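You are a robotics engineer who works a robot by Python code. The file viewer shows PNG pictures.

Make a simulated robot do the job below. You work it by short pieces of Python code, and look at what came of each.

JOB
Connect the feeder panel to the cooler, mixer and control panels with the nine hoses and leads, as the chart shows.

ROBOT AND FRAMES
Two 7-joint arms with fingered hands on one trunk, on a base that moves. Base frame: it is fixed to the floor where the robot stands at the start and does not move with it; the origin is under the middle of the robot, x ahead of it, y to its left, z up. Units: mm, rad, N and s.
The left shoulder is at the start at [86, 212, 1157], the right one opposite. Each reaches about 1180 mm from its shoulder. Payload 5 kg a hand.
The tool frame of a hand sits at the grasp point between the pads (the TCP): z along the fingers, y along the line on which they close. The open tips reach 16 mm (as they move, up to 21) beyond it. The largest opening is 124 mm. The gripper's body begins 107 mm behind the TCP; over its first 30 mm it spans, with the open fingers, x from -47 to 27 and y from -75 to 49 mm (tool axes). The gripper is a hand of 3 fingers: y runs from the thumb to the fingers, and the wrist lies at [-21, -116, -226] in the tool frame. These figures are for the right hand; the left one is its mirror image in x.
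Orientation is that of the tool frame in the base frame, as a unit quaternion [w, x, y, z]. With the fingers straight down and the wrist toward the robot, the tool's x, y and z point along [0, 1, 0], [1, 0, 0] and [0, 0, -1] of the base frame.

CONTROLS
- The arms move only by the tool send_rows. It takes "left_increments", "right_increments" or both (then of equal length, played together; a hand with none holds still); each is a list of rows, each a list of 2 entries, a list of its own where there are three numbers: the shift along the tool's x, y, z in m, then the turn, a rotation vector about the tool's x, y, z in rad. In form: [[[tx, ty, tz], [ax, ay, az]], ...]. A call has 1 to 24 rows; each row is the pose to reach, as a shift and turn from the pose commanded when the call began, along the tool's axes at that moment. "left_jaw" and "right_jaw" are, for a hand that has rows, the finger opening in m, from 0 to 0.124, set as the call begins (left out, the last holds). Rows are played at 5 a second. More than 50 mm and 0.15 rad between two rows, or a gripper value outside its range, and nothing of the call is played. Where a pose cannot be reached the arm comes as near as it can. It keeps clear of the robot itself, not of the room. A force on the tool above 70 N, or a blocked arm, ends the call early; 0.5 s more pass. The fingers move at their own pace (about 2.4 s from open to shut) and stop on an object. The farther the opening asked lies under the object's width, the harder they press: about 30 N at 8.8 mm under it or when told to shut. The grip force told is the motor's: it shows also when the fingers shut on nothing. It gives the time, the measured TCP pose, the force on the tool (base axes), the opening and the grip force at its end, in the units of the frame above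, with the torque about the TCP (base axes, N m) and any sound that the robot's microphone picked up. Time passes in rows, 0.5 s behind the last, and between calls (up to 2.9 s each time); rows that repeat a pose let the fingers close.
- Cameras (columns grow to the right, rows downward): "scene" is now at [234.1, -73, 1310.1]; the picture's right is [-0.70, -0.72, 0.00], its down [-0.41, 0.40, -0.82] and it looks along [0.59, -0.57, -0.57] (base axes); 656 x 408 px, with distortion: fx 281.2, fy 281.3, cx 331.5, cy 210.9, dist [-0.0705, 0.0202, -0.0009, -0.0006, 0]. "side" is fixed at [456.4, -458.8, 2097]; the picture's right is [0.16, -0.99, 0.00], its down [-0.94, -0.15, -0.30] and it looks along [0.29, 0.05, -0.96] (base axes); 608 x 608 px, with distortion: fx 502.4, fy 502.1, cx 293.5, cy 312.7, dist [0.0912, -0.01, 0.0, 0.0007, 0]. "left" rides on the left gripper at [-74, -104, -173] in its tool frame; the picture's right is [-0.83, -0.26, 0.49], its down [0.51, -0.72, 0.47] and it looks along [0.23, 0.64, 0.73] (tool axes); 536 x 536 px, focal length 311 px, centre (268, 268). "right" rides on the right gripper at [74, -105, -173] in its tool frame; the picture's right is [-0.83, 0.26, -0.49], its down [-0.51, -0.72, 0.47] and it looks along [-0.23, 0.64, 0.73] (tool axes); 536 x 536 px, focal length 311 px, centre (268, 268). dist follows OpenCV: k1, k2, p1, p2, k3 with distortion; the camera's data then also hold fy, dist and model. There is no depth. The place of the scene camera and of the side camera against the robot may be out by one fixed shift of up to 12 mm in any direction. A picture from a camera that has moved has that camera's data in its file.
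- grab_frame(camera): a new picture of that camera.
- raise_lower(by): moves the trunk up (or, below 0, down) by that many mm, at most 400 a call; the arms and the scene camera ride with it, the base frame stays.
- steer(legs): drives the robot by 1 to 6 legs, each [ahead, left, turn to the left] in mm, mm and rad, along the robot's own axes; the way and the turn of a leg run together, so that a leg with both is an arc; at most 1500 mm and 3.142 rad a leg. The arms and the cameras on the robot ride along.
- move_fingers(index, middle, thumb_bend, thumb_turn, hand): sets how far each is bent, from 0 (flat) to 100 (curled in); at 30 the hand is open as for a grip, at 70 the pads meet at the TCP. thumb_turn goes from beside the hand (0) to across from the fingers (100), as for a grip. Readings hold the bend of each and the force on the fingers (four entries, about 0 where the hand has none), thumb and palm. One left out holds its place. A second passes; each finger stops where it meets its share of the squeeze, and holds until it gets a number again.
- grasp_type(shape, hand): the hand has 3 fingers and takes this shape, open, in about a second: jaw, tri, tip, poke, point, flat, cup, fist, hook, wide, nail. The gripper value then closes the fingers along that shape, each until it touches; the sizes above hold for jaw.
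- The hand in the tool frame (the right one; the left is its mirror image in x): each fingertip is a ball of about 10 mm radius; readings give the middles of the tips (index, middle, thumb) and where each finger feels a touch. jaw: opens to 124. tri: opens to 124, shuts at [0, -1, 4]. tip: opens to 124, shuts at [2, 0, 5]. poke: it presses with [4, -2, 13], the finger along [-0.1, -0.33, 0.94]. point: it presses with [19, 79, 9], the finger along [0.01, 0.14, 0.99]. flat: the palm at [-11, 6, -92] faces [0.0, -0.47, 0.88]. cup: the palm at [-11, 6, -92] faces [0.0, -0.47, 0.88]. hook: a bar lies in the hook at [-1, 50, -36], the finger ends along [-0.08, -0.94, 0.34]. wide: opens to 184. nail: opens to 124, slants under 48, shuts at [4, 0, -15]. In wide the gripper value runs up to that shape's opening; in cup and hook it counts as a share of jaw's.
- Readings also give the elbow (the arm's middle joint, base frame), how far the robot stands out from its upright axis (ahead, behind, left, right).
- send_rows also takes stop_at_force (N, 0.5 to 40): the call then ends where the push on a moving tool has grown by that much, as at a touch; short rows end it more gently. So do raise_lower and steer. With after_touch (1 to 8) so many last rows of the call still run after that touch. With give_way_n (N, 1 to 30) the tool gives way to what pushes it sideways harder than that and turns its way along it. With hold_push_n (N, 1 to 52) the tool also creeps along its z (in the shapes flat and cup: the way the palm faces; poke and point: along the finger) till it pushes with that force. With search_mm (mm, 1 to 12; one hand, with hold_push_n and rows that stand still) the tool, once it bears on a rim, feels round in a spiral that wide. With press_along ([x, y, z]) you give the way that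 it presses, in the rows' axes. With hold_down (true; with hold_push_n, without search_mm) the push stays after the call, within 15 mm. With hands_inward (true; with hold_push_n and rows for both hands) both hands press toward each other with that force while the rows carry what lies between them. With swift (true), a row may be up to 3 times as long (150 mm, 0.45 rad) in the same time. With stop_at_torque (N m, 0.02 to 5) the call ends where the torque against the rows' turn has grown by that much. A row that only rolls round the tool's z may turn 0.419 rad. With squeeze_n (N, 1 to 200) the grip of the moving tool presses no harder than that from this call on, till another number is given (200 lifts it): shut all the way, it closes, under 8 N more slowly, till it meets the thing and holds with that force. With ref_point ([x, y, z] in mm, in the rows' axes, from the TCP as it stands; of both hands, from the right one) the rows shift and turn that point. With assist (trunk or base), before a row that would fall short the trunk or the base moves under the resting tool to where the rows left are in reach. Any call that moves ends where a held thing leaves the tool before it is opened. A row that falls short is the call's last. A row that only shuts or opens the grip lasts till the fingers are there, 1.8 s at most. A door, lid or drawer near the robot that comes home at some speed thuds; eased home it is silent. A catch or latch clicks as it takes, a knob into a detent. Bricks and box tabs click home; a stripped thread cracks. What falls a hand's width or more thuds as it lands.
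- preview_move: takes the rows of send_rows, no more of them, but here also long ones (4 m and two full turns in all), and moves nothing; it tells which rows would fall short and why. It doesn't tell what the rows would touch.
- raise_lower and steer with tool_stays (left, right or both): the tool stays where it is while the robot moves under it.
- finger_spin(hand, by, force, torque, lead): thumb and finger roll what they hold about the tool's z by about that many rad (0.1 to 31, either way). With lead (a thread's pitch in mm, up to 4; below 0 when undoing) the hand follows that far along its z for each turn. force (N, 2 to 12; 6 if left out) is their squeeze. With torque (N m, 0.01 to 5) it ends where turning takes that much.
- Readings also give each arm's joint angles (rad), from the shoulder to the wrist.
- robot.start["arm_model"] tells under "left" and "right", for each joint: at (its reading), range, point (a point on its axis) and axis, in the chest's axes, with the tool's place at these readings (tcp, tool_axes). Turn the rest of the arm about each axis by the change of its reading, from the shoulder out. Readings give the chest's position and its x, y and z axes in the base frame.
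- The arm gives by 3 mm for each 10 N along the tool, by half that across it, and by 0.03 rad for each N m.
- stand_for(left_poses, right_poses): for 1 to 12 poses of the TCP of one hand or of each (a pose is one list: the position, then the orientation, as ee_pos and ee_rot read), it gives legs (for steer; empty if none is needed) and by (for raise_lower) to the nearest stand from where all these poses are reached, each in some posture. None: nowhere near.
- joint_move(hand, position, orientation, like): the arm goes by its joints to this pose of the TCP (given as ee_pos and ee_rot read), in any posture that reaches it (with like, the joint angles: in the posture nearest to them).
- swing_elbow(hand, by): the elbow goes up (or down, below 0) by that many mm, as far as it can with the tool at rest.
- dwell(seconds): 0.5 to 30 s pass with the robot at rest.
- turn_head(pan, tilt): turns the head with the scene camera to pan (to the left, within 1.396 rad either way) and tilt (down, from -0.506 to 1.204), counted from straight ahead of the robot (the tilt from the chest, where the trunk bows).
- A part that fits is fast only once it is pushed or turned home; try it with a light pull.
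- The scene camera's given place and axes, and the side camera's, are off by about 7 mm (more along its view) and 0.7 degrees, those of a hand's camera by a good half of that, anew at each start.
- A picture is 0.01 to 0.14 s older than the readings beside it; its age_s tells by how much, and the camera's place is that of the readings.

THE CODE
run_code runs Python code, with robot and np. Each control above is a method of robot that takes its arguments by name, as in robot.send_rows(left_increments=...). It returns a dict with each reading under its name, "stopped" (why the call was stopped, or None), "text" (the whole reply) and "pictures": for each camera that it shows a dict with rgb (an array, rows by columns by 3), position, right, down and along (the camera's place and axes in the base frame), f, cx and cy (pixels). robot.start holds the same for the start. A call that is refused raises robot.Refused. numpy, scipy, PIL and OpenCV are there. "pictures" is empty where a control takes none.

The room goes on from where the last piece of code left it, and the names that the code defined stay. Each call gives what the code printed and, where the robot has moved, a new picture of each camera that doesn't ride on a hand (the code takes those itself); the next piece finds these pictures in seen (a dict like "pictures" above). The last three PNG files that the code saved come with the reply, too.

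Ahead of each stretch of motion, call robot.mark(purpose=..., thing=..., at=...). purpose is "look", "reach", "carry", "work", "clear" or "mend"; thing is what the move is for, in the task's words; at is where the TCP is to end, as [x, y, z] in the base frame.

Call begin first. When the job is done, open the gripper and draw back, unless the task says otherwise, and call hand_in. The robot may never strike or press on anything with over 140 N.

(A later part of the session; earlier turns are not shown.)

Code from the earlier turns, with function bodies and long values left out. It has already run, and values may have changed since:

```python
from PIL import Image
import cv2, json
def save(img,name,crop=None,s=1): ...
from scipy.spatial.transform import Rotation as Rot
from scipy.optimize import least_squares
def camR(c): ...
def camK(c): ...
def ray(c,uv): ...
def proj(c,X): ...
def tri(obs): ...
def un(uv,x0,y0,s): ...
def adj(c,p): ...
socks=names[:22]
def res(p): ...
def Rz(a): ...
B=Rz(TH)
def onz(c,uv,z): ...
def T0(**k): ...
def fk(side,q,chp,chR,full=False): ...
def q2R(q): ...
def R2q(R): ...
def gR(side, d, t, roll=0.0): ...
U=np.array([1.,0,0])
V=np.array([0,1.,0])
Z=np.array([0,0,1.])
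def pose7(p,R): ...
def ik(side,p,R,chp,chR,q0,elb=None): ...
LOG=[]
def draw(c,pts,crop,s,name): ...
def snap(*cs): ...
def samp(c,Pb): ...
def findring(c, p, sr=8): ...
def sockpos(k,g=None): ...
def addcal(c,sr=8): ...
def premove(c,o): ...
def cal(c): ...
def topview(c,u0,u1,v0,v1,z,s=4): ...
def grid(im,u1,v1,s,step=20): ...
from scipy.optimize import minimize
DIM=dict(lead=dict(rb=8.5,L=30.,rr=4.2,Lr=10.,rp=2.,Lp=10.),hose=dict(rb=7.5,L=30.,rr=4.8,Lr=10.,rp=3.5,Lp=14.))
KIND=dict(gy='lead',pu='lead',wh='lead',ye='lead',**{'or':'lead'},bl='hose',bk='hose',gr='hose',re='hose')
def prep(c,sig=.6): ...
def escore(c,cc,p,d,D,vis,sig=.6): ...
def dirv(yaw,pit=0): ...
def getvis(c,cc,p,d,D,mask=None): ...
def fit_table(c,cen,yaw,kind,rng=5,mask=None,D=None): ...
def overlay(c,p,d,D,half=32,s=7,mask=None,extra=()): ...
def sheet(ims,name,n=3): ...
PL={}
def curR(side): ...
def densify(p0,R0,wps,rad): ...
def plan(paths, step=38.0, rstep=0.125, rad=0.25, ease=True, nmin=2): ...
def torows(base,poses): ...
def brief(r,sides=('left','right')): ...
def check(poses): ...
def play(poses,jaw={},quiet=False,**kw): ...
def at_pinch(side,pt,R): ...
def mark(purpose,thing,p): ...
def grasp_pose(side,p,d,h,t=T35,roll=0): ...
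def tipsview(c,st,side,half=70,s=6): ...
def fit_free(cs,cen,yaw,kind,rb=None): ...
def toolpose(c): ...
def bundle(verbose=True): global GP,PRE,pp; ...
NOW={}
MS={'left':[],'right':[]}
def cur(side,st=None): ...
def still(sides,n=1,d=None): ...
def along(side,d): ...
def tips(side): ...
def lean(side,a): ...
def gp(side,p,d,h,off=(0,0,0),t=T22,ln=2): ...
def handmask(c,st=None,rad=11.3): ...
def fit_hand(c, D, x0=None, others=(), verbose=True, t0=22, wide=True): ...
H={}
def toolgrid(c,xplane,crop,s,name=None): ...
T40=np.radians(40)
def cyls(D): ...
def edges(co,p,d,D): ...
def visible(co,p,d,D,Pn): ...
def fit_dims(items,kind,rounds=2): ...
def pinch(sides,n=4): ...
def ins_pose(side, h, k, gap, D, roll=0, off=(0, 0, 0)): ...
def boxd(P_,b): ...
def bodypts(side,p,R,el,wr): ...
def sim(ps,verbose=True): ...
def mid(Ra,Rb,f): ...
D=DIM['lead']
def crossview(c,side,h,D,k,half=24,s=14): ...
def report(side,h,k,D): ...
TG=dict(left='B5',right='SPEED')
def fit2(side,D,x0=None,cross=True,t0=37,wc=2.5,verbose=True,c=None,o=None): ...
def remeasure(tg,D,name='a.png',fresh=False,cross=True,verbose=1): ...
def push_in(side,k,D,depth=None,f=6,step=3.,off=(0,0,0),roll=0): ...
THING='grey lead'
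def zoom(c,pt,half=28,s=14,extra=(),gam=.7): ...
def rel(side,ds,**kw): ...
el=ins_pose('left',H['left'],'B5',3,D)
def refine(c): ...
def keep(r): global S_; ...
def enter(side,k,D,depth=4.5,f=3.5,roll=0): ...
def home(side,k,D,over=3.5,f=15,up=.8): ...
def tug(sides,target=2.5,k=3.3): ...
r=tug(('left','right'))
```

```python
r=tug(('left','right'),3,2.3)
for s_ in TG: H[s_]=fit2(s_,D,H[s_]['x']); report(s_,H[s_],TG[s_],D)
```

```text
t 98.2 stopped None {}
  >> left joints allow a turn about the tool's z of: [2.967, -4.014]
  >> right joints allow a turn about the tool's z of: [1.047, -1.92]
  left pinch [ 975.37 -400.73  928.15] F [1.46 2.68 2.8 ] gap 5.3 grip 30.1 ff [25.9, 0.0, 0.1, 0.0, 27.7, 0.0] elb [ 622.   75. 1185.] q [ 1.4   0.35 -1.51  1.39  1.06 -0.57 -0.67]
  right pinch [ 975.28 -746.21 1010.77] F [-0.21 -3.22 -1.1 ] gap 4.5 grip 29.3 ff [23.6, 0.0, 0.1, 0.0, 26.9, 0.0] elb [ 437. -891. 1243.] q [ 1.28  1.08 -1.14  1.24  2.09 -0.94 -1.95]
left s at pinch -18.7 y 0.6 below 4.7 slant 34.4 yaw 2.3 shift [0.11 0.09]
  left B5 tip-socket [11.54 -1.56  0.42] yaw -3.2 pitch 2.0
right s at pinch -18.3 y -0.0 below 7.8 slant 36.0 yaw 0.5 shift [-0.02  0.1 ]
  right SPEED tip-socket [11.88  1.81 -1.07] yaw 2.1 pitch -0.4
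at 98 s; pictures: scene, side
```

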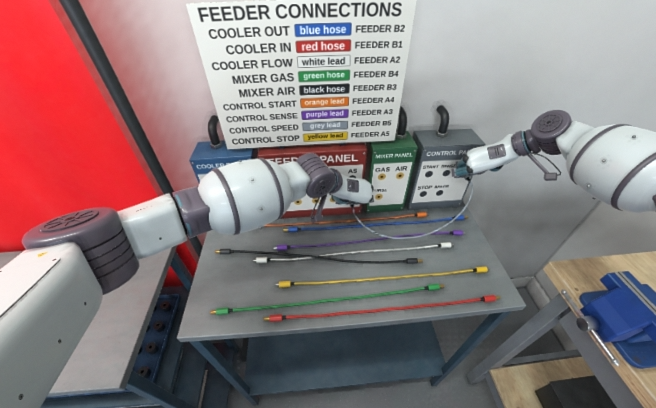

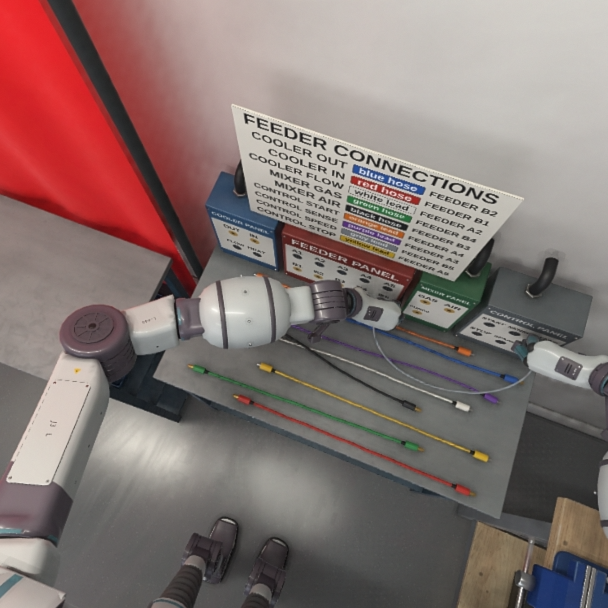

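```python
def release(sides,back=(-30,0,55),jaw=24):
    mark('clear',THING,cur(sides[0])[0]+back)
    r=keep(robot.send_rows(**still(sides,1),**{s_+'_jaw':jaw/1000 for s_ in sides})); print({s_:r[s_+'_finger_gap'] for s_ in sides})
    return play(plan({s_:[(cur(s_)[0]+np.array(back,float),cur(s_)[1])] for s_ in sides},step=22))
r=release(('left','right'))
def rod(pa,da,pb,db,Lg,Lc=470.,n=24,x0=None):
    # springy cable between two plug tails pa, pb that leave along da, db
    l=Lc/n
    def pts(x): return np.vstack([pa,x.reshape(-1,3),pb])
    def f(x):
        Q=pts(x); e=np.diff(Q,axis=0); ln=np.linalg.norm(e,axis=1); t=e/ln[:,None]
        k=np.vstack([(t[0]-da)*1.41,np.diff(t,axis=0),(-db-t[-1])*1.41])
        return np.r_[k.ravel()/np.sqrt(l),(ln-l)*.5,np.sqrt(2*l/Lg**3*(Q[1:-1,2]-700)),np.minimum(Q[1:-1,2]-853,0)*.2]
    s=np.linspace(0,1,n+1)[1:-1,None]; m=Lc*.9
    x=(2*s**3-3*s**2+1)*pa+(s**3-2*s**2+s)*da*m+(3*s**2-2*s**3)*pb-(s**3-s**2)*db*m if x0 is None else x0[1:-1]
    r_=minimize(lambda x:(f(x)**2).sum(),least_squares(f,np.ravel(x),max_nfev=60).x,method='L-BFGS-B',options=dict(maxiter=60)); return pts(r_.x)
def arc(a,b,Lg,Lc=472): return rod(sockpos(a)-40*U,-U,sockpos(b)-40*U,-U,Lg,Lc)
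def drawon(c,curves,crop,s):
    cc=cal(c); x0,y0,x1,y1=crop
    im=np.array(Image.fromarray(c['rgb']).crop(crop).resize((int((x1-x0)*s),int((y1-y0)*s)),Image.BICUBIC))
    for Q,col in curves:
        for q in proj(cc,np.array(Q)@B.T): cv2.circle(im,(int((q[0]-x0+.5)*s),int((q[1]-y0+.5)*s)),2,col,-1)
    return im
cv_=[(arc('B5','SPEED',Lg,490),col) for Lg,col in((110,(255,0,0)),(150,(0,255,0)),(220,(0,128,255)))]
for Q,_ in cv_: print(Q[::4].round())
g2=snap('scene','side')
sheet([drawon(g2['scene'],cv_,(320,150,500,280),4),drawon(g2['side'],cv_,(350,300,560,430),4),drawon(NOW['left'],cv_,(0,0,536,536),1.4),drawon(NOW['right'],cv_,(0,0,536,536),1.4)],'a.png',2)
```

```text
{'left': 25.6, 'right': 24.9}
t 101.3 stopped None {}
  >> left joints allow a turn about the tool's z of: [3.142, -3.84]
  >> right joints allow a turn about the tool's z of: [0.873, -1.92]
  left pinch [ 944.51 -401.08  981.99] F [ 0.3  -0.45  0.4 ] gap 25.5 grip 0.0 ff [0.0, 0.0, 0.1, 0.0, 0.0, 0.0] elb [ 617.   97. 1203.] q [ 1.43  0.41 -1.47  1.54  1.   -0.67 -0.56]
  right pinch [ 944.29 -745.98 1065.97] F [-0.07  0.8   0.  ] gap 24.9 grip 0.0 ff [0.1, 0.0, 0.1, 0.1, 0.0, 0.0] elb [ 406. -912. 1272.] q [ 1.31  1.17 -1.11  1.39  2.07 -0.96 -1.85]
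[[ 953. -399.  923.]
 [ 886. -436.  902.]
 [ 857. -508.  881.]
 [ 850. -589.  885.]
 [ 860. -662.  918.]
 [ 888. -720.  968.]
 [ 953. -748. 1003.]]
[[ 953. -399.  923.]
 [ 881. -432.  916.]
 [ 840. -502.  912.]
 [ 828. -582.  923.]
 [ 841. -658.  948.]
 [ 881. -719.  982.]
 [ 953. -748. 1003.]]
[[ 953. -399.  923.]
 [ 880. -430.  925.]
 [ 836. -498.  934.]
 [ 822. -576.  949.]
 [ 836. -654.  970.]
 [ 879. -719.  991.]
 [ 953. -748. 1003.]]
at 101 s; pictures: scene, side, a.png
```

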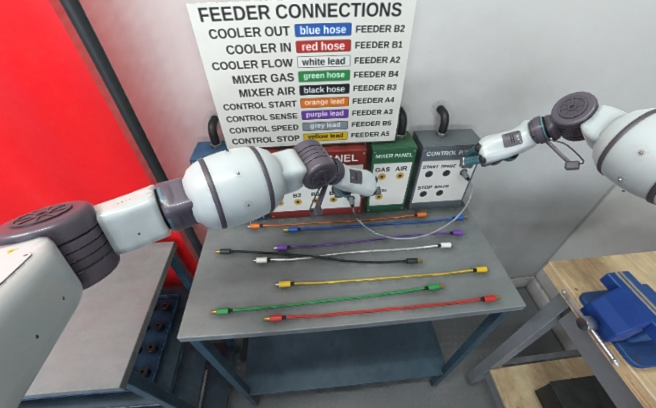

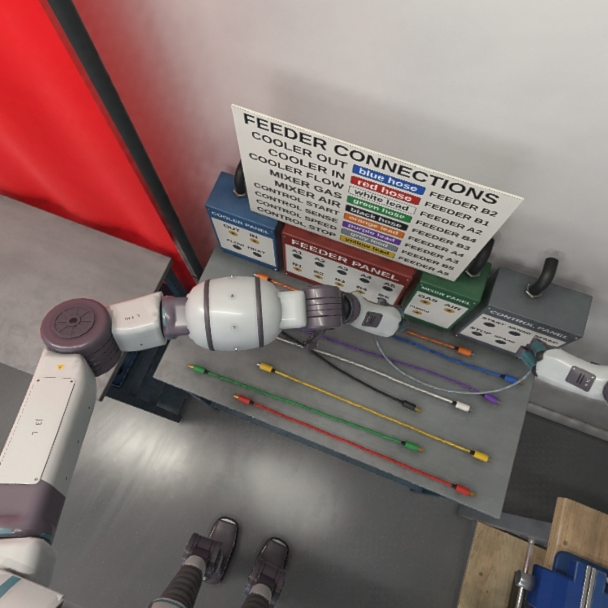

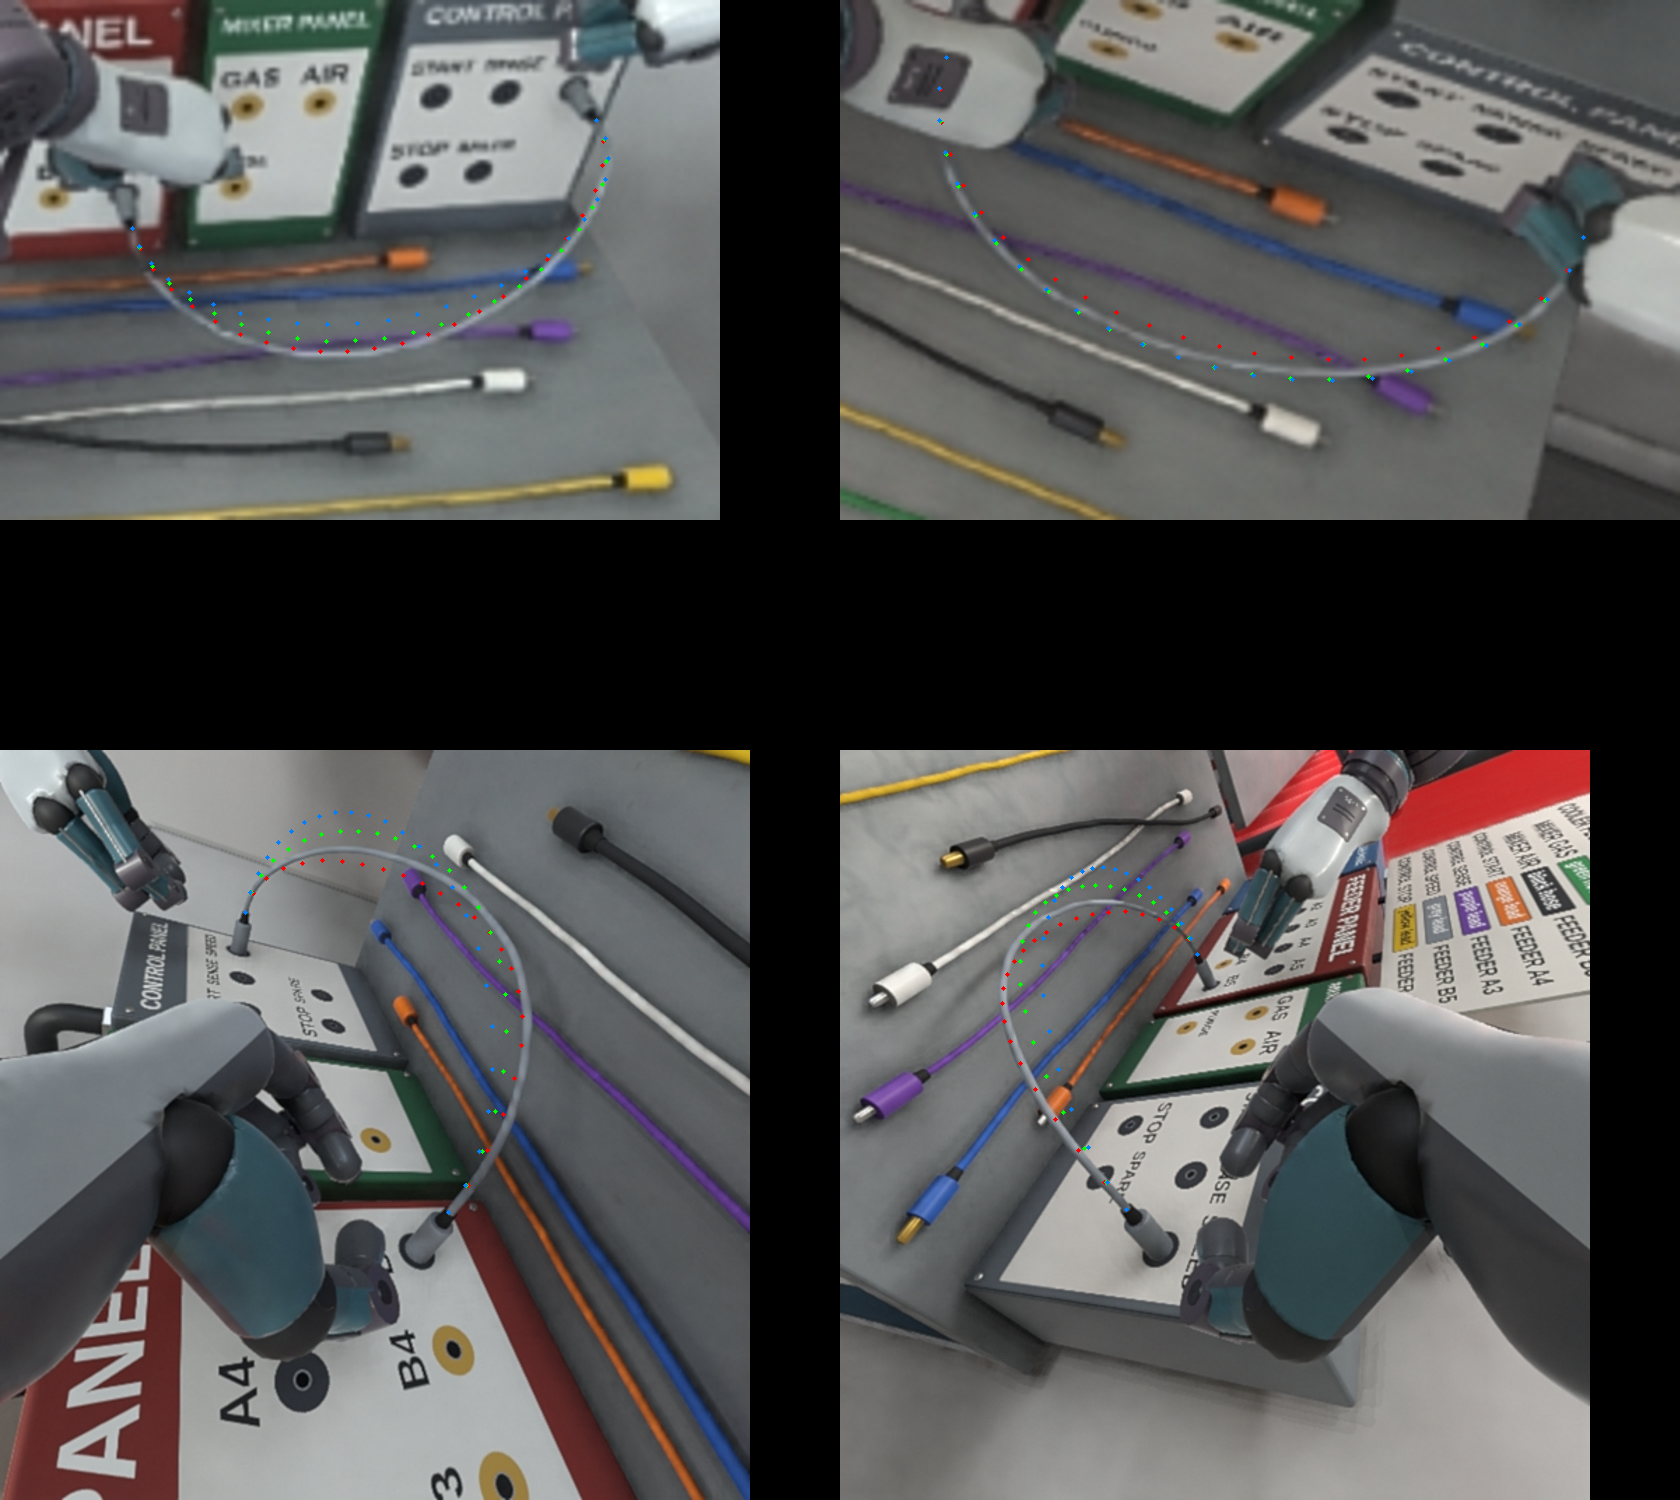

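```python
ARCS={'grey':arc('B5','SPEED',118,497)}
def arcclear(ps):
    for s_,w in ps.items():
        out={}
        for k,Q in ARCS.items():
            Qd=np.vstack([Q,(Q[1:]+Q[:-1])/2]); best=(999,)
            for i,(p,R) in enumerate(w):
                c_,r_=bodypts(s_,p,R,p+Z*900,p+R@np.array([-21*(1 if s_=='right' else -1),-116,-226]))
                dd=np.linalg.norm(c_[5:,None]-Qd[None],axis=-1).min(1)-r_[5:]-3
                if dd.min()<best[0]: best=(round(dd.min()),i,int(dd.argmin())+5)
            if best[0]<40: out[k]=best
        print(' arcs',s_,out)
THING='black hose'; D=DIM['hose']
def hover(side,k,h=48): return gp(side,*PL[k],h,t=T40,ln=4)
hl=hover('left','bkL'); hr=hover('right','bkR',60)
Rl=cur('left')[1]; Rr_=cur('right')[1]
wl=[at_pinch('left',[885,-300,1010],mid(Rl,hl[1],.35)),at_pinch('left',[865,-50,955],mid(Rl,hl[1],.95)),hl]
wr=[at_pinch('right',[860,-690,1070],mid(Rr_,hr[1],.35)),at_pinch('right',[775,-550,985],mid(Rr_,hr[1],.95)),hr]
ps=plan({'left':wl,'right':wr},step=42,rstep=.13,rad=.4); print(check(ps)); sim(ps); arcclear(ps); arcclear({'right':[hover('right','bkR',12)]})
```

```text
every row is in reach
left fingertips at the last pose, as now bent (base frame): [[865.0, -206.0, 899.0], [833.0, -211.0, 941.0], [822.0, -193.0, 898.0]]
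right fingertips at the last pose, as now bent (base frame): [[671.0, -705.0, 911.0], [644.0, -683.0, 952.0], [626.0, -695.0, 912.0]]
 sim left joint margin 0.34 (j6) least clearance (65, 'table', 11) elbow [ 475.  235. 1109.]
 sim right joint margin 0.25 (j6) least clearance (35, 'vise', 0) elbow [ 459. -822. 1131.]
 arm to arm 171 row 12 (np.int64(5), np.int64(5)) rows 16 pinch span max 537
 arcs left {}
 arcs right {'grey': (35, 15, 13)}
 arcs right {'grey': (4, 0, 13)}
at 101 s; pictures: scene, side
```

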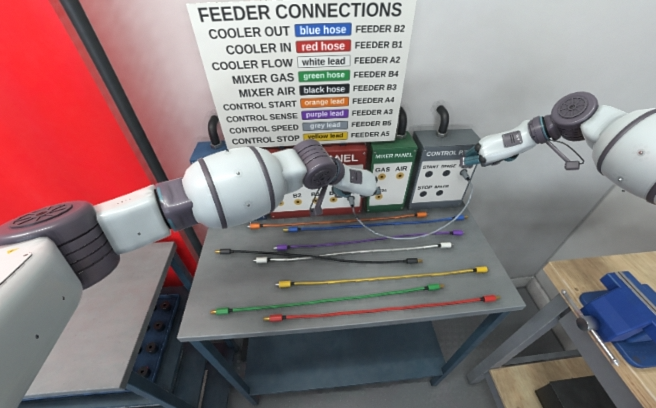

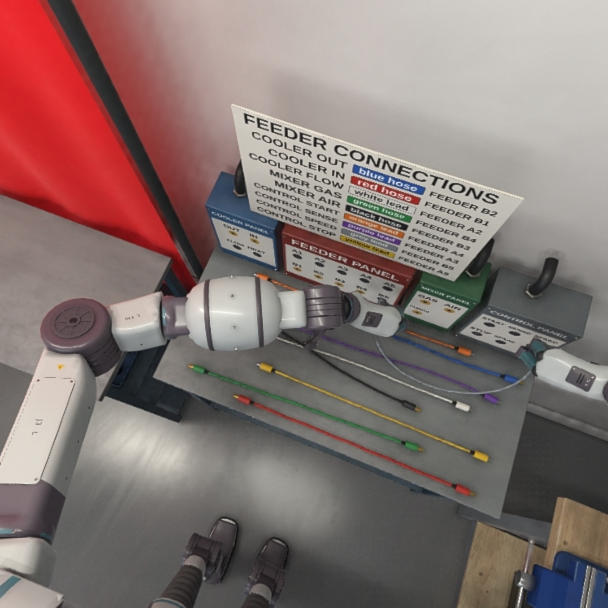

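```python
mark('reach',THING,hover('left','bkL',12)[0])
r=play(ps,jaw=dict(left=23,right=23))
def locate(tg,rng=5,name='a.png'):
    ims=[]
    for s_,k in tg.items():
        p,d=PL[k]; kind=KIND[k[:2]]; m=handmask(NOW[s_])
        p2,d2,sc_=fit_table(NOW[s_],p-15*d,np.arctan2(d[1],d[0]),kind,rng,mask=m); PL[k]=(p2,d2)
        print(k,p2-15*d2,'yaw %.1f'%np.degrees(np.arctan2(d2[1],d2[0])),'moved',(p2-15*d2-p+15*d)[:2],'score %.2f'%sc_); ims.append(overlay(NOW[s_],p2,d2,DIM[kind],50,6,m))
    sheet(ims,name)
locate(dict(left='bkL',right='bkR'))
```

```text
t 105.0 stopped None {}
  >> left joints allow a turn about the tool's z of: [4.014, -2.793]
  >> right joints allow a turn about the tool's z of: [2.443, -4.363]
  left pinch [866.17 -14.21 897.71] F [-0.66 -0.25  0.7 ] gap 22.3 grip 0.0 ff [0.1, 0.1, 0.0, 0.0, 0.0, 0.0] elb [ 474.  235. 1107.] q [ 1.03  0.74 -1.23  1.84  0.04 -1.59  0.75]
  right pinch [ 784.27 -543.24  910.54] F [-0.81  0.44 -0.3 ] gap 23.7 grip 0.1 ff [0.1, 0.0, 0.1, 0.0, 0.0, 0.0] elb [ 461. -824. 1129.] q [ 1.03  0.86 -1.32  2.06  0.05 -1.75  0.9 ]
bkL [868.66  -8.38 857.4 ] yaw 86.5 moved [0.35 0.59] score 5.08
bkR [ 783.64 -548.85  857.4 ] yaw -94.1 moved [-0.41 -1.46] score 4.55
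at 105 s; pictures: scene, side, a.png
```

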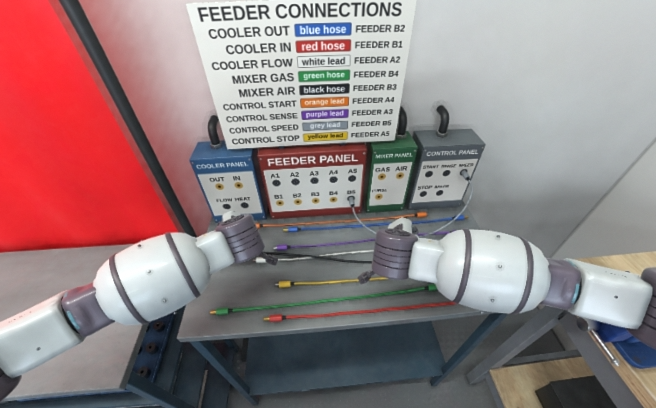

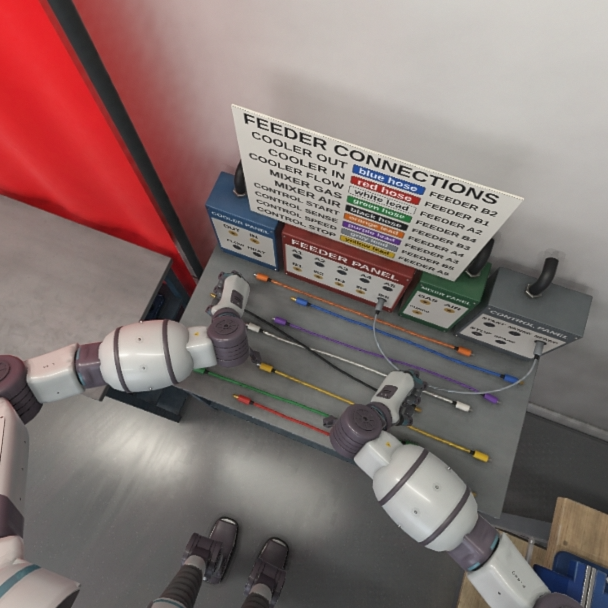

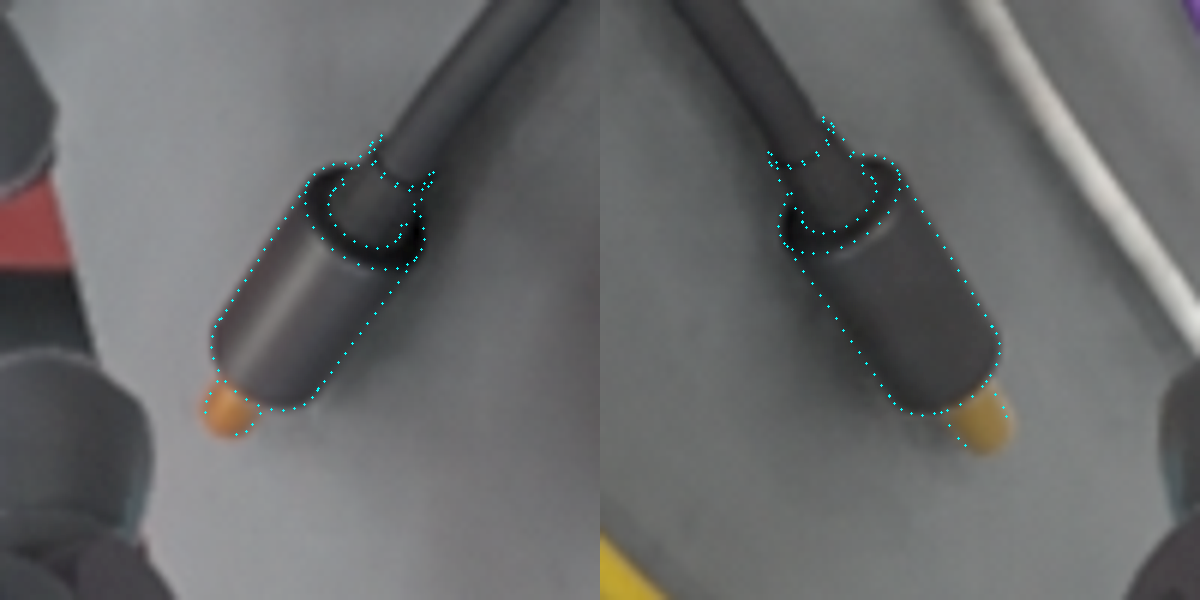

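```python
HH=dict(left=12.6,right=11.8)
def descend(tg):
    w={s_:[gp(s_,*PL[k],HH[s_]+14,t=T40,ln=4),gp(s_,*PL[k],HH[s_],t=T40,ln=4)] for s_,k in tg.items()}
    return play(plan(w,step=11,rad=.3),stop_at_force=5)
r=descend(dict(left='bkL',right='bkR'))
pinch(('left','right'),3)
sheet([tipsview(NOW[s_],S_,s_,45,7) for s_ in('left','right')],'a.png')
```

```text
t 107.3 stopped None {}
  >> left joints allow a turn about the tool's z of: [4.014, -3.142]
  >> right joints allow a turn about the tool's z of: [2.443, -4.363]
  left pinch [868.93 -12.56 864.46] F [0.19 0.55 0.5 ] gap 22.3 grip 0.1 ff [0.0, 0.0, 0.0, 0.1, 0.0, 0.1] elb [ 475.  227. 1099.] q [ 1.02  0.72 -1.26  1.79  0.   -1.55  0.78]
  right pinch [ 782.97 -546.12  862.91] F [-0.57  0.28 -0.9 ] gap 23.7 grip 0.1 ff [0.0, 0.0, 0.1, 0.1, 0.1, 0.0] elb [ 458. -806. 1108.] q [ 0.99  0.81 -1.34  1.97  0.02 -1.76  0.96]
t 108.4 stopped None {}
  >> left joints allow a turn about the tool's z of: [4.014, -3.142]
  >> right joints allow a turn about the tool's z of: [2.443, -4.363]
  left pinch [868.41 -10.73 861.8 ] F [-0.59 -1.05  4.  ] gap 22.5 grip 0.1 ff [0.0, 0.0, 0.1, 0.1, 3.2, 0.0] elb [ 472.  231. 1095.] q [ 1.01  0.72 -1.26  1.78  0.   -1.54  0.78]
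  right pinch [ 782.96 -546.99  861.3 ] F [-0.97 -0.72  2.7 ] gap 23.6 grip 0.0 ff [0.5, 0.1, 0.0, 0.0, 3.0, 0.0] elb [ 456. -806. 1107.] q [ 0.99  0.81 -1.34  1.97  0.02 -1.75  0.97]
 tips left [array([889.75, -11.2 , 862.19]), array([846.43,  -9.16, 862.9 ])] touch [None, None, array([853.2 ,  -9.2 , 849.77])]
 tips right [array([ 805.63, -548.75,  859.96]), array([ 760.65, -545.57,  861.36])] touch [array([ 800.03, -551.02,  849.68]), None, array([ 769.38, -547.19,  849.34])]
t 109.7 stopped None {}
  >> left joints allow a turn about the tool's z of: [4.014, -3.142]
  >> right joints allow a turn about the tool's z of: [2.443, -4.363]
  left pinch [869.18  -9.91 861.85] F [1.05 0.33 4.4 ] gap 10.3 grip 5.7 ff [8.0, 0.0, 0.1, 0.0, 3.8, 0.0] elb [ 472.  230. 1100.] q [ 1.01  0.72 -1.26  1.78  0.   -1.54  0.78]
  right pinch [ 783.42 -547.11  861.98] F [1.68 0.27 1.7 ] gap 10.4 grip 5.4 ff [5.8, 0.0, 0.1, 0.0, 3.3, 0.0] elb [ 456. -806. 1107.] q [ 0.99  0.81 -1.33  1.97  0.02 -1.75  0.97]
 tips left [array([883.24, -12.52, 861.12]), array([851.76,  -9.94, 862.45])] touch [array([876.95,  -9.54, 856.16]), None, array([861.59, -10.66, 860.69])]
 tips right [array([ 797.4 , -547.22,  860.24]), array([ 766.12, -545.67,  862.3 ])] touch [array([ 791.64, -547.6 ,  855.93]), None, array([ 774.21, -546.23,  859.59])]
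at 110 s; pictures: scene, side, a.png
```

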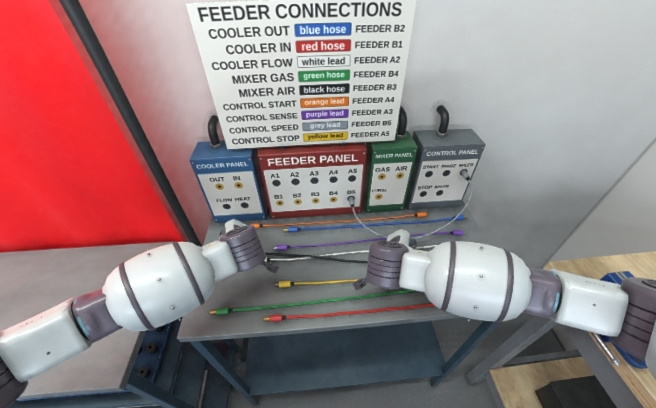

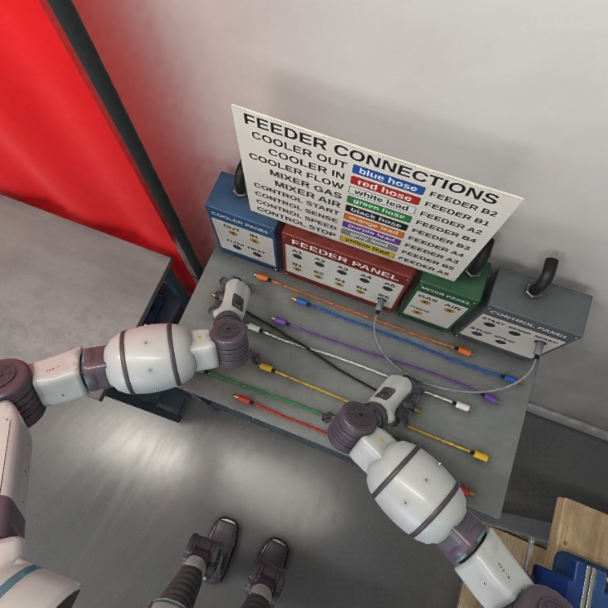

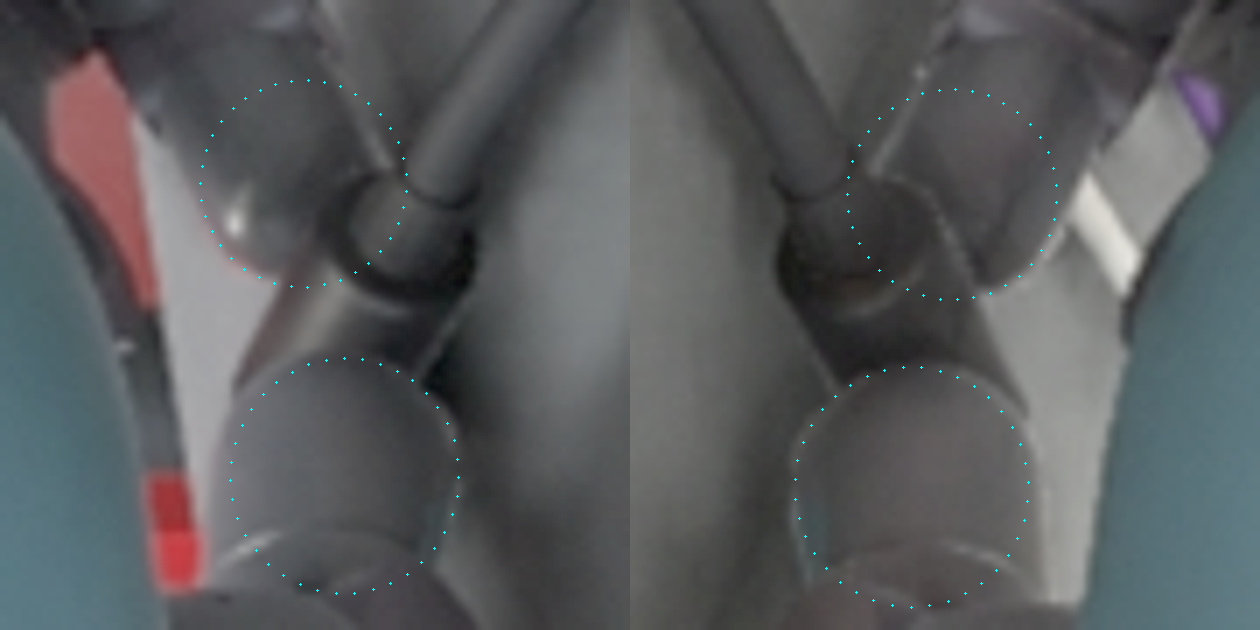

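```python
SG=-21.
def liftoff(sides,hs=(6,14,24,30)):
    ps={s_:[(cur(s_)[0]+Z*h+V*h*(.12 if s_=='right' else -.12)*(len(sides)==2),cur(s_)[1]) for h in hs] for s_ in sides}
    return play(ps)
mark('carry',THING,sockpos('B3')-18*U)
r=liftoff(('left','right'))
for s_ in('left','right'): H[s_]=fit2(s_,D,cross=False)
sheet([H[s_]['im'] for s_ in H],'a.png')
TG=dict(left='B3',right='AIR')
el=ins_pose('left',H['left'],'B3',14,D); er=ins_pose('right',H['right'],'AIR',14,D)
Rl=cur('left')[1]; Rr_=cur('right')[1]
wl=[at_pinch('left',[855,-70,985],mid(Rl,el[1],.2)),at_pinch('left',[885,-245,1000],mid(Rl,el[1],.75)),el]
wr=[at_pinch('right',[790,-540,985],mid(Rr_,er[1],.2)),at_pinch('right',[865,-540,1040],mid(Rr_,er[1],.75)),er]
ps=plan({'left':wl,'right':wr},step=32,rstep=.11,rad=.4); print(check(ps)); sim(ps); arcclear(ps)
```

```text
t 111.0 stopped None {}
  >> left joints allow a turn about the tool's z of: [4.014, -2.967]
  >> right joints allow a turn about the tool's z of: [0.349, -4.363]
  left pinch [869.83 -12.7  890.62] F [ 1.03 -0.49 -0.4 ] gap 9.4 grip 3.2 ff [2.3, 0.0, 0.0, 0.1, 2.2, 0.1] elb [ 471.  232. 1105.] q [ 1.03  0.73 -1.24  1.83  0.03 -1.58  0.75]
  right pinch [ 783.6  -542.9   890.16] F [-1.33  0.01  0.2 ] gap 9.5 grip 3.1 ff [3.2, 0.1, 0.1, 0.0, 3.2, 0.1] elb [ 462. -809. 1116.] q [ 1.01  0.82 -1.31  2.01  0.04 -1.79  0.94]
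left s at pinch -17.8 y 0.5 below 4.1 slant 32.3 yaw -0.4 shift [ 0.01 -0.03]
right s at pinch -17.9 y 0.9 below 4.0 slant 32.2 yaw -2.9 shift [-0.03 -0.03]
every row is in reach
left fingertips at the last pose, as now bent (base frame): [[859.0, -499.0, 926.0], [851.0, -478.0, 978.0], [867.0, -468.0, 930.0]]
right fingertips at the last pose, as now bent (base frame): [[807.0, -721.0, 1006.0], [792.0, -735.0, 1059.0], [803.0, -752.0, 1011.0]]
 sim left joint margin 0.44 (j6) least clearance (48, 'panel', 11) elbow [ 583.  168. 1196.]
 sim right joint margin 0.24 (j6) least clearance (32, 'vise', 0) elbow [ 474. -870. 1259.]
 arm to arm 148 row 17 (np.int64(8), np.int64(13)) rows 18 pinch span max 527
 arcs left {}
 arcs right {'grey': (30, 0, 13)}
at 111 s; pictures: scene, side, a.png
```

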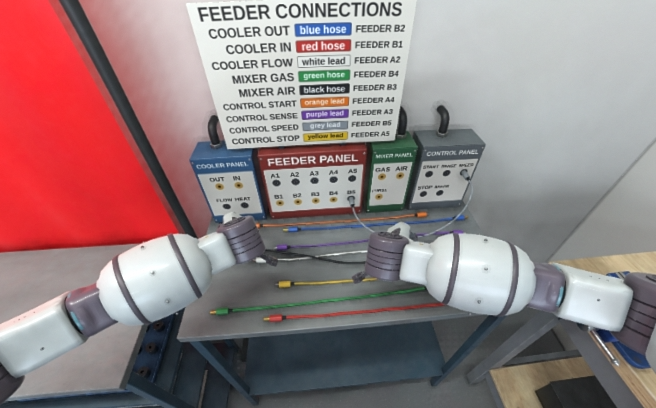

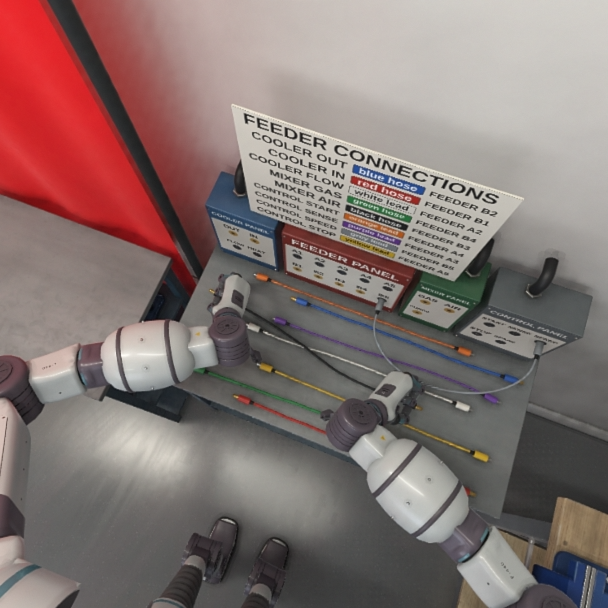

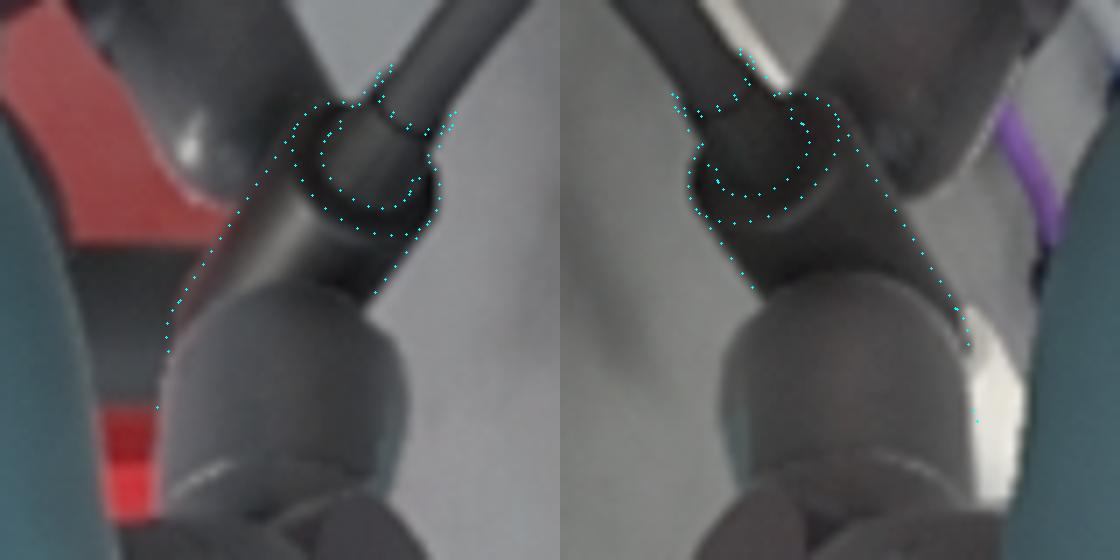

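```python
def slowstart(ps,n=2): return {s_:[(cur(s_)[0]+Z*2*(i+1),cur(s_)[1]) for i in range(n)]+w for s_,w in ps.items()}
r=play(slowstart(ps),jaw=dict(left=0,right=0),squeeze_n=200)
remeasure(TG,D,verbose=2)
sheet([NOW[s_]['rgb'] for s_ in('left','right')],'b.png')
```

```text
t 115.6 stopped None {}
  >> left joints allow a turn about the tool's z of: [3.316, -4.363]
  >> right joints allow a turn about the tool's z of: [0.524, -2.967]
  left pinch [ 947.56 -287.73  929.  ] F [ 0.1 -0.9  0.1] gap 7.0 grip 13.1 ff [12.9, 0.0, 0.0, 0.0, 12.0, 0.1] elb [ 583.  170. 1199.] q [ 1.39  0.57 -1.5   1.54  1.22 -0.58 -0.78]
  right pinch [ 943.29 -543.72 1008.29] F [ 0.06 -0.29 -0.5 ] gap 6.4 grip 13.3 ff [12.6, 0.0, 0.0, 0.0, 12.0, 0.0] elb [ 471. -871. 1255.] q [ 1.4   1.01 -1.35  1.58  1.83 -0.73 -1.47]
    [-1.6   0.65  5.15] [30.39 -0.02] [ 0.12 -0.08] -873.1
    [-1.65  0.6   5.1 ] [30.44  0.03] [ 0.06 -0.03] -873.2
    [-1.65  0.61  5.11] [30.45 -0.  ] [ 0.07 -0.04] -873.2
left s at pinch -16.9 y 0.6 below 5.1 slant 30.4 yaw 0.0 shift [ 0.06 -0.03]
  left B3 tip-socket [-13.5    0.6    1.73] yaw -0.2 pitch 2.2
    [-2.52 -0.14  4.29] [33.56 -0.39] [ 0.03 -0.46] -972.8
    [-2.51 -0.13  4.29] [33.57 -0.35] [ 0.04 -0.47] -972.8
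    [-2.52 -0.14  4.29] [33.56 -0.35] [ 0.03 -0.46] -972.8
right s at pinch -16.0 y -0.1 below 4.3 slant 33.6 yaw -0.4 shift [ 0.03 -0.46]
  right AIR tip-socket [-18.62  -0.1   -0.59] yaw 2.3 pitch -1.2
at 116 s; pictures: scene, side, a.png, b.png
```

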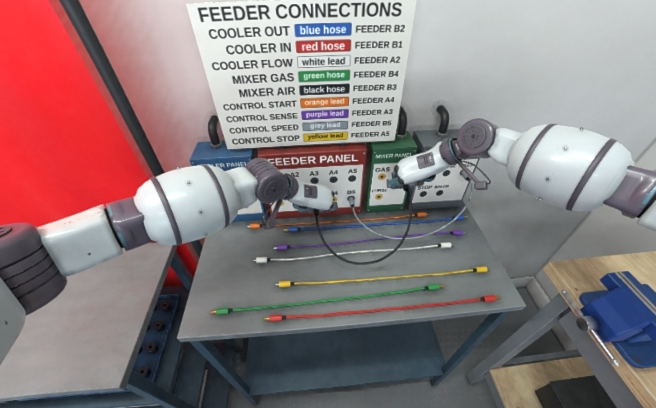

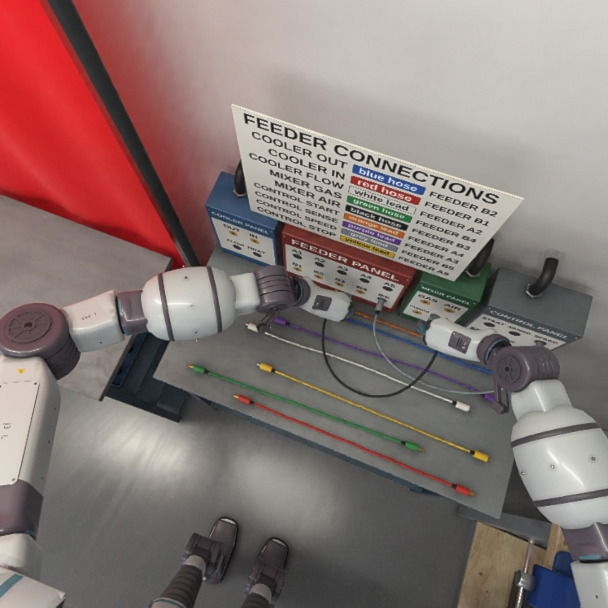

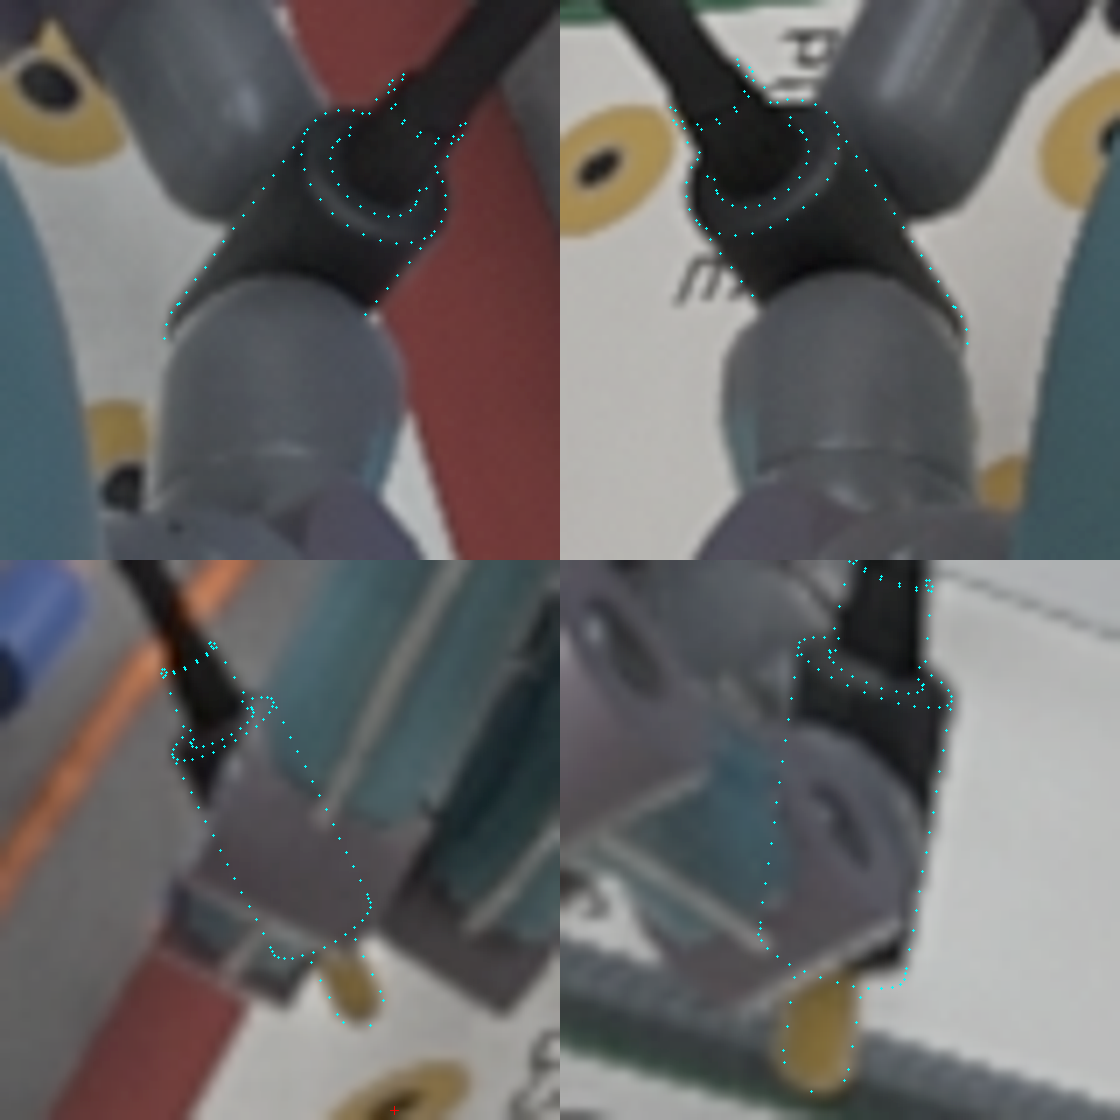

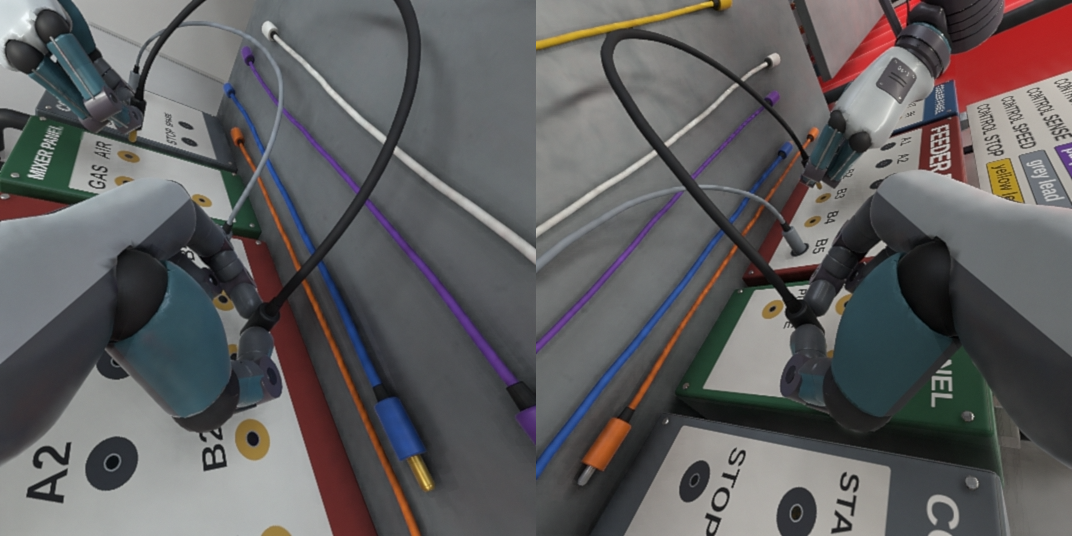

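```python
def enter(side,k,D,depth=5,f=3.5,roll=0):
    p,R=cur(side); h=H[side]; tip=p+R@(h['a']+D['Lp']*h['d']); gap=sockpos(k)[0]-tip[0]
    a=ins_pose(side,h,k,min(gap-.5,3),D,roll); b=ins_pose(side,h,k,-depth,D,roll)
    mark('work',THING,b[0]+U*(D['Lp']-depth))
    w=plan({side:[a]},step=5,rstep=.03,rad=0,ease=False,nmin=1)[side]; n=int(np.ceil(np.linalg.norm(b[0]-a[0])/2.5))
    w+=[(a[0]+(b[0]-a[0])*(i+1)/n,b[1]) for i in range(n)]
    r=play({side:w},stop_at_force=f); report(side,h,k,D); return r
def home(side,k,D,over=3.5,f=15,up=.8,extra=0.):
    p,R=cur(side); h=H[side]; tip=p+R@(h['a']+D['Lp']*h['d']); e=sockpos(k)-tip; L=e[0]+D['Lp']+over
    n=int(np.ceil(L/2.4)); lat=np.clip(e[1:],-1.5,1.5)*.7+[0,up]; piv=np.mean([S_[side+'_fingertips'][i] for i in(0,2)],0)+[0,0,2]
    w=[]
    for i in range(n):
        Rn=Rot.from_rotvec(-V*np.radians(extra)*min(1,(i+1)/(n-1))).as_matrix()@R
        w.append((p+R@piv+np.array([L*(i+1)/n,*(lat*min(1,(i+1)/2))])-Rn@piv,Rn))
    r=play({side:w},stop_at_force=f); report(side,h,k,D); return r
print('slant test',np.degrees(np.arcsin((Rot.from_rotvec(-V*.1).as_matrix()@cur('left')[1])[0,2])),np.degrees(np.arcsin(cur('left')[1][0,2])))
r=enter('left','B3',D)
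if not r['stopped']: r=home('left','B3',D,extra=5,f=18)
remeasure({'left':'B3'},D)
```

```text
slant test 38.35681398228243 32.62749335833245
t 117.9 stopped None {}
  >> left joints allow a turn about the tool's z of: [2.967, -4.363]
  left pinch [ 964.8  -289.48  927.03] F [-1.61  1.28  0.1 ] gap 7.1 grip 14.5 ff [10.8, 0.0, 0.0, 0.0, 11.5, 0.0] elb [ 592.  150. 1200.] q [ 1.41  0.53 -1.5   1.46  1.33 -0.62 -0.88]
  left B3 tip-socket [ 3.52 -1.32 -1.65] yaw -0.6 pitch -0.4
t 119.9 stopped None {'heard': 'snap'}
  >> left joints allow a turn about the tool's z of: [3.142, -4.363]
  >> heard: snap
  left pinch [ 978.23 -288.25  929.23] F [-9.69  1.25 -1.9 ] gap 6.1 grip 29.5 ff [26.3, 0.3, 0.0, 0.0, 29.7, 0.0] elb [ 594.  152. 1194.] q [ 1.4   0.53 -1.49  1.46  1.25 -0.56 -0.87]
  left B3 tip-socket [17.32 -0.08  3.2 ] yaw -0.5 pitch 4.4
left s at pinch -16.0 y 0.6 below 5.2 slant 34.0 yaw -2.0 shift [ 0.03 -0.1 ]
  left B3 tip-socket [15.16  1.88  0.33] yaw 1.5 pitch 0.8
at 120 s; pictures: scene, side, a.png
```

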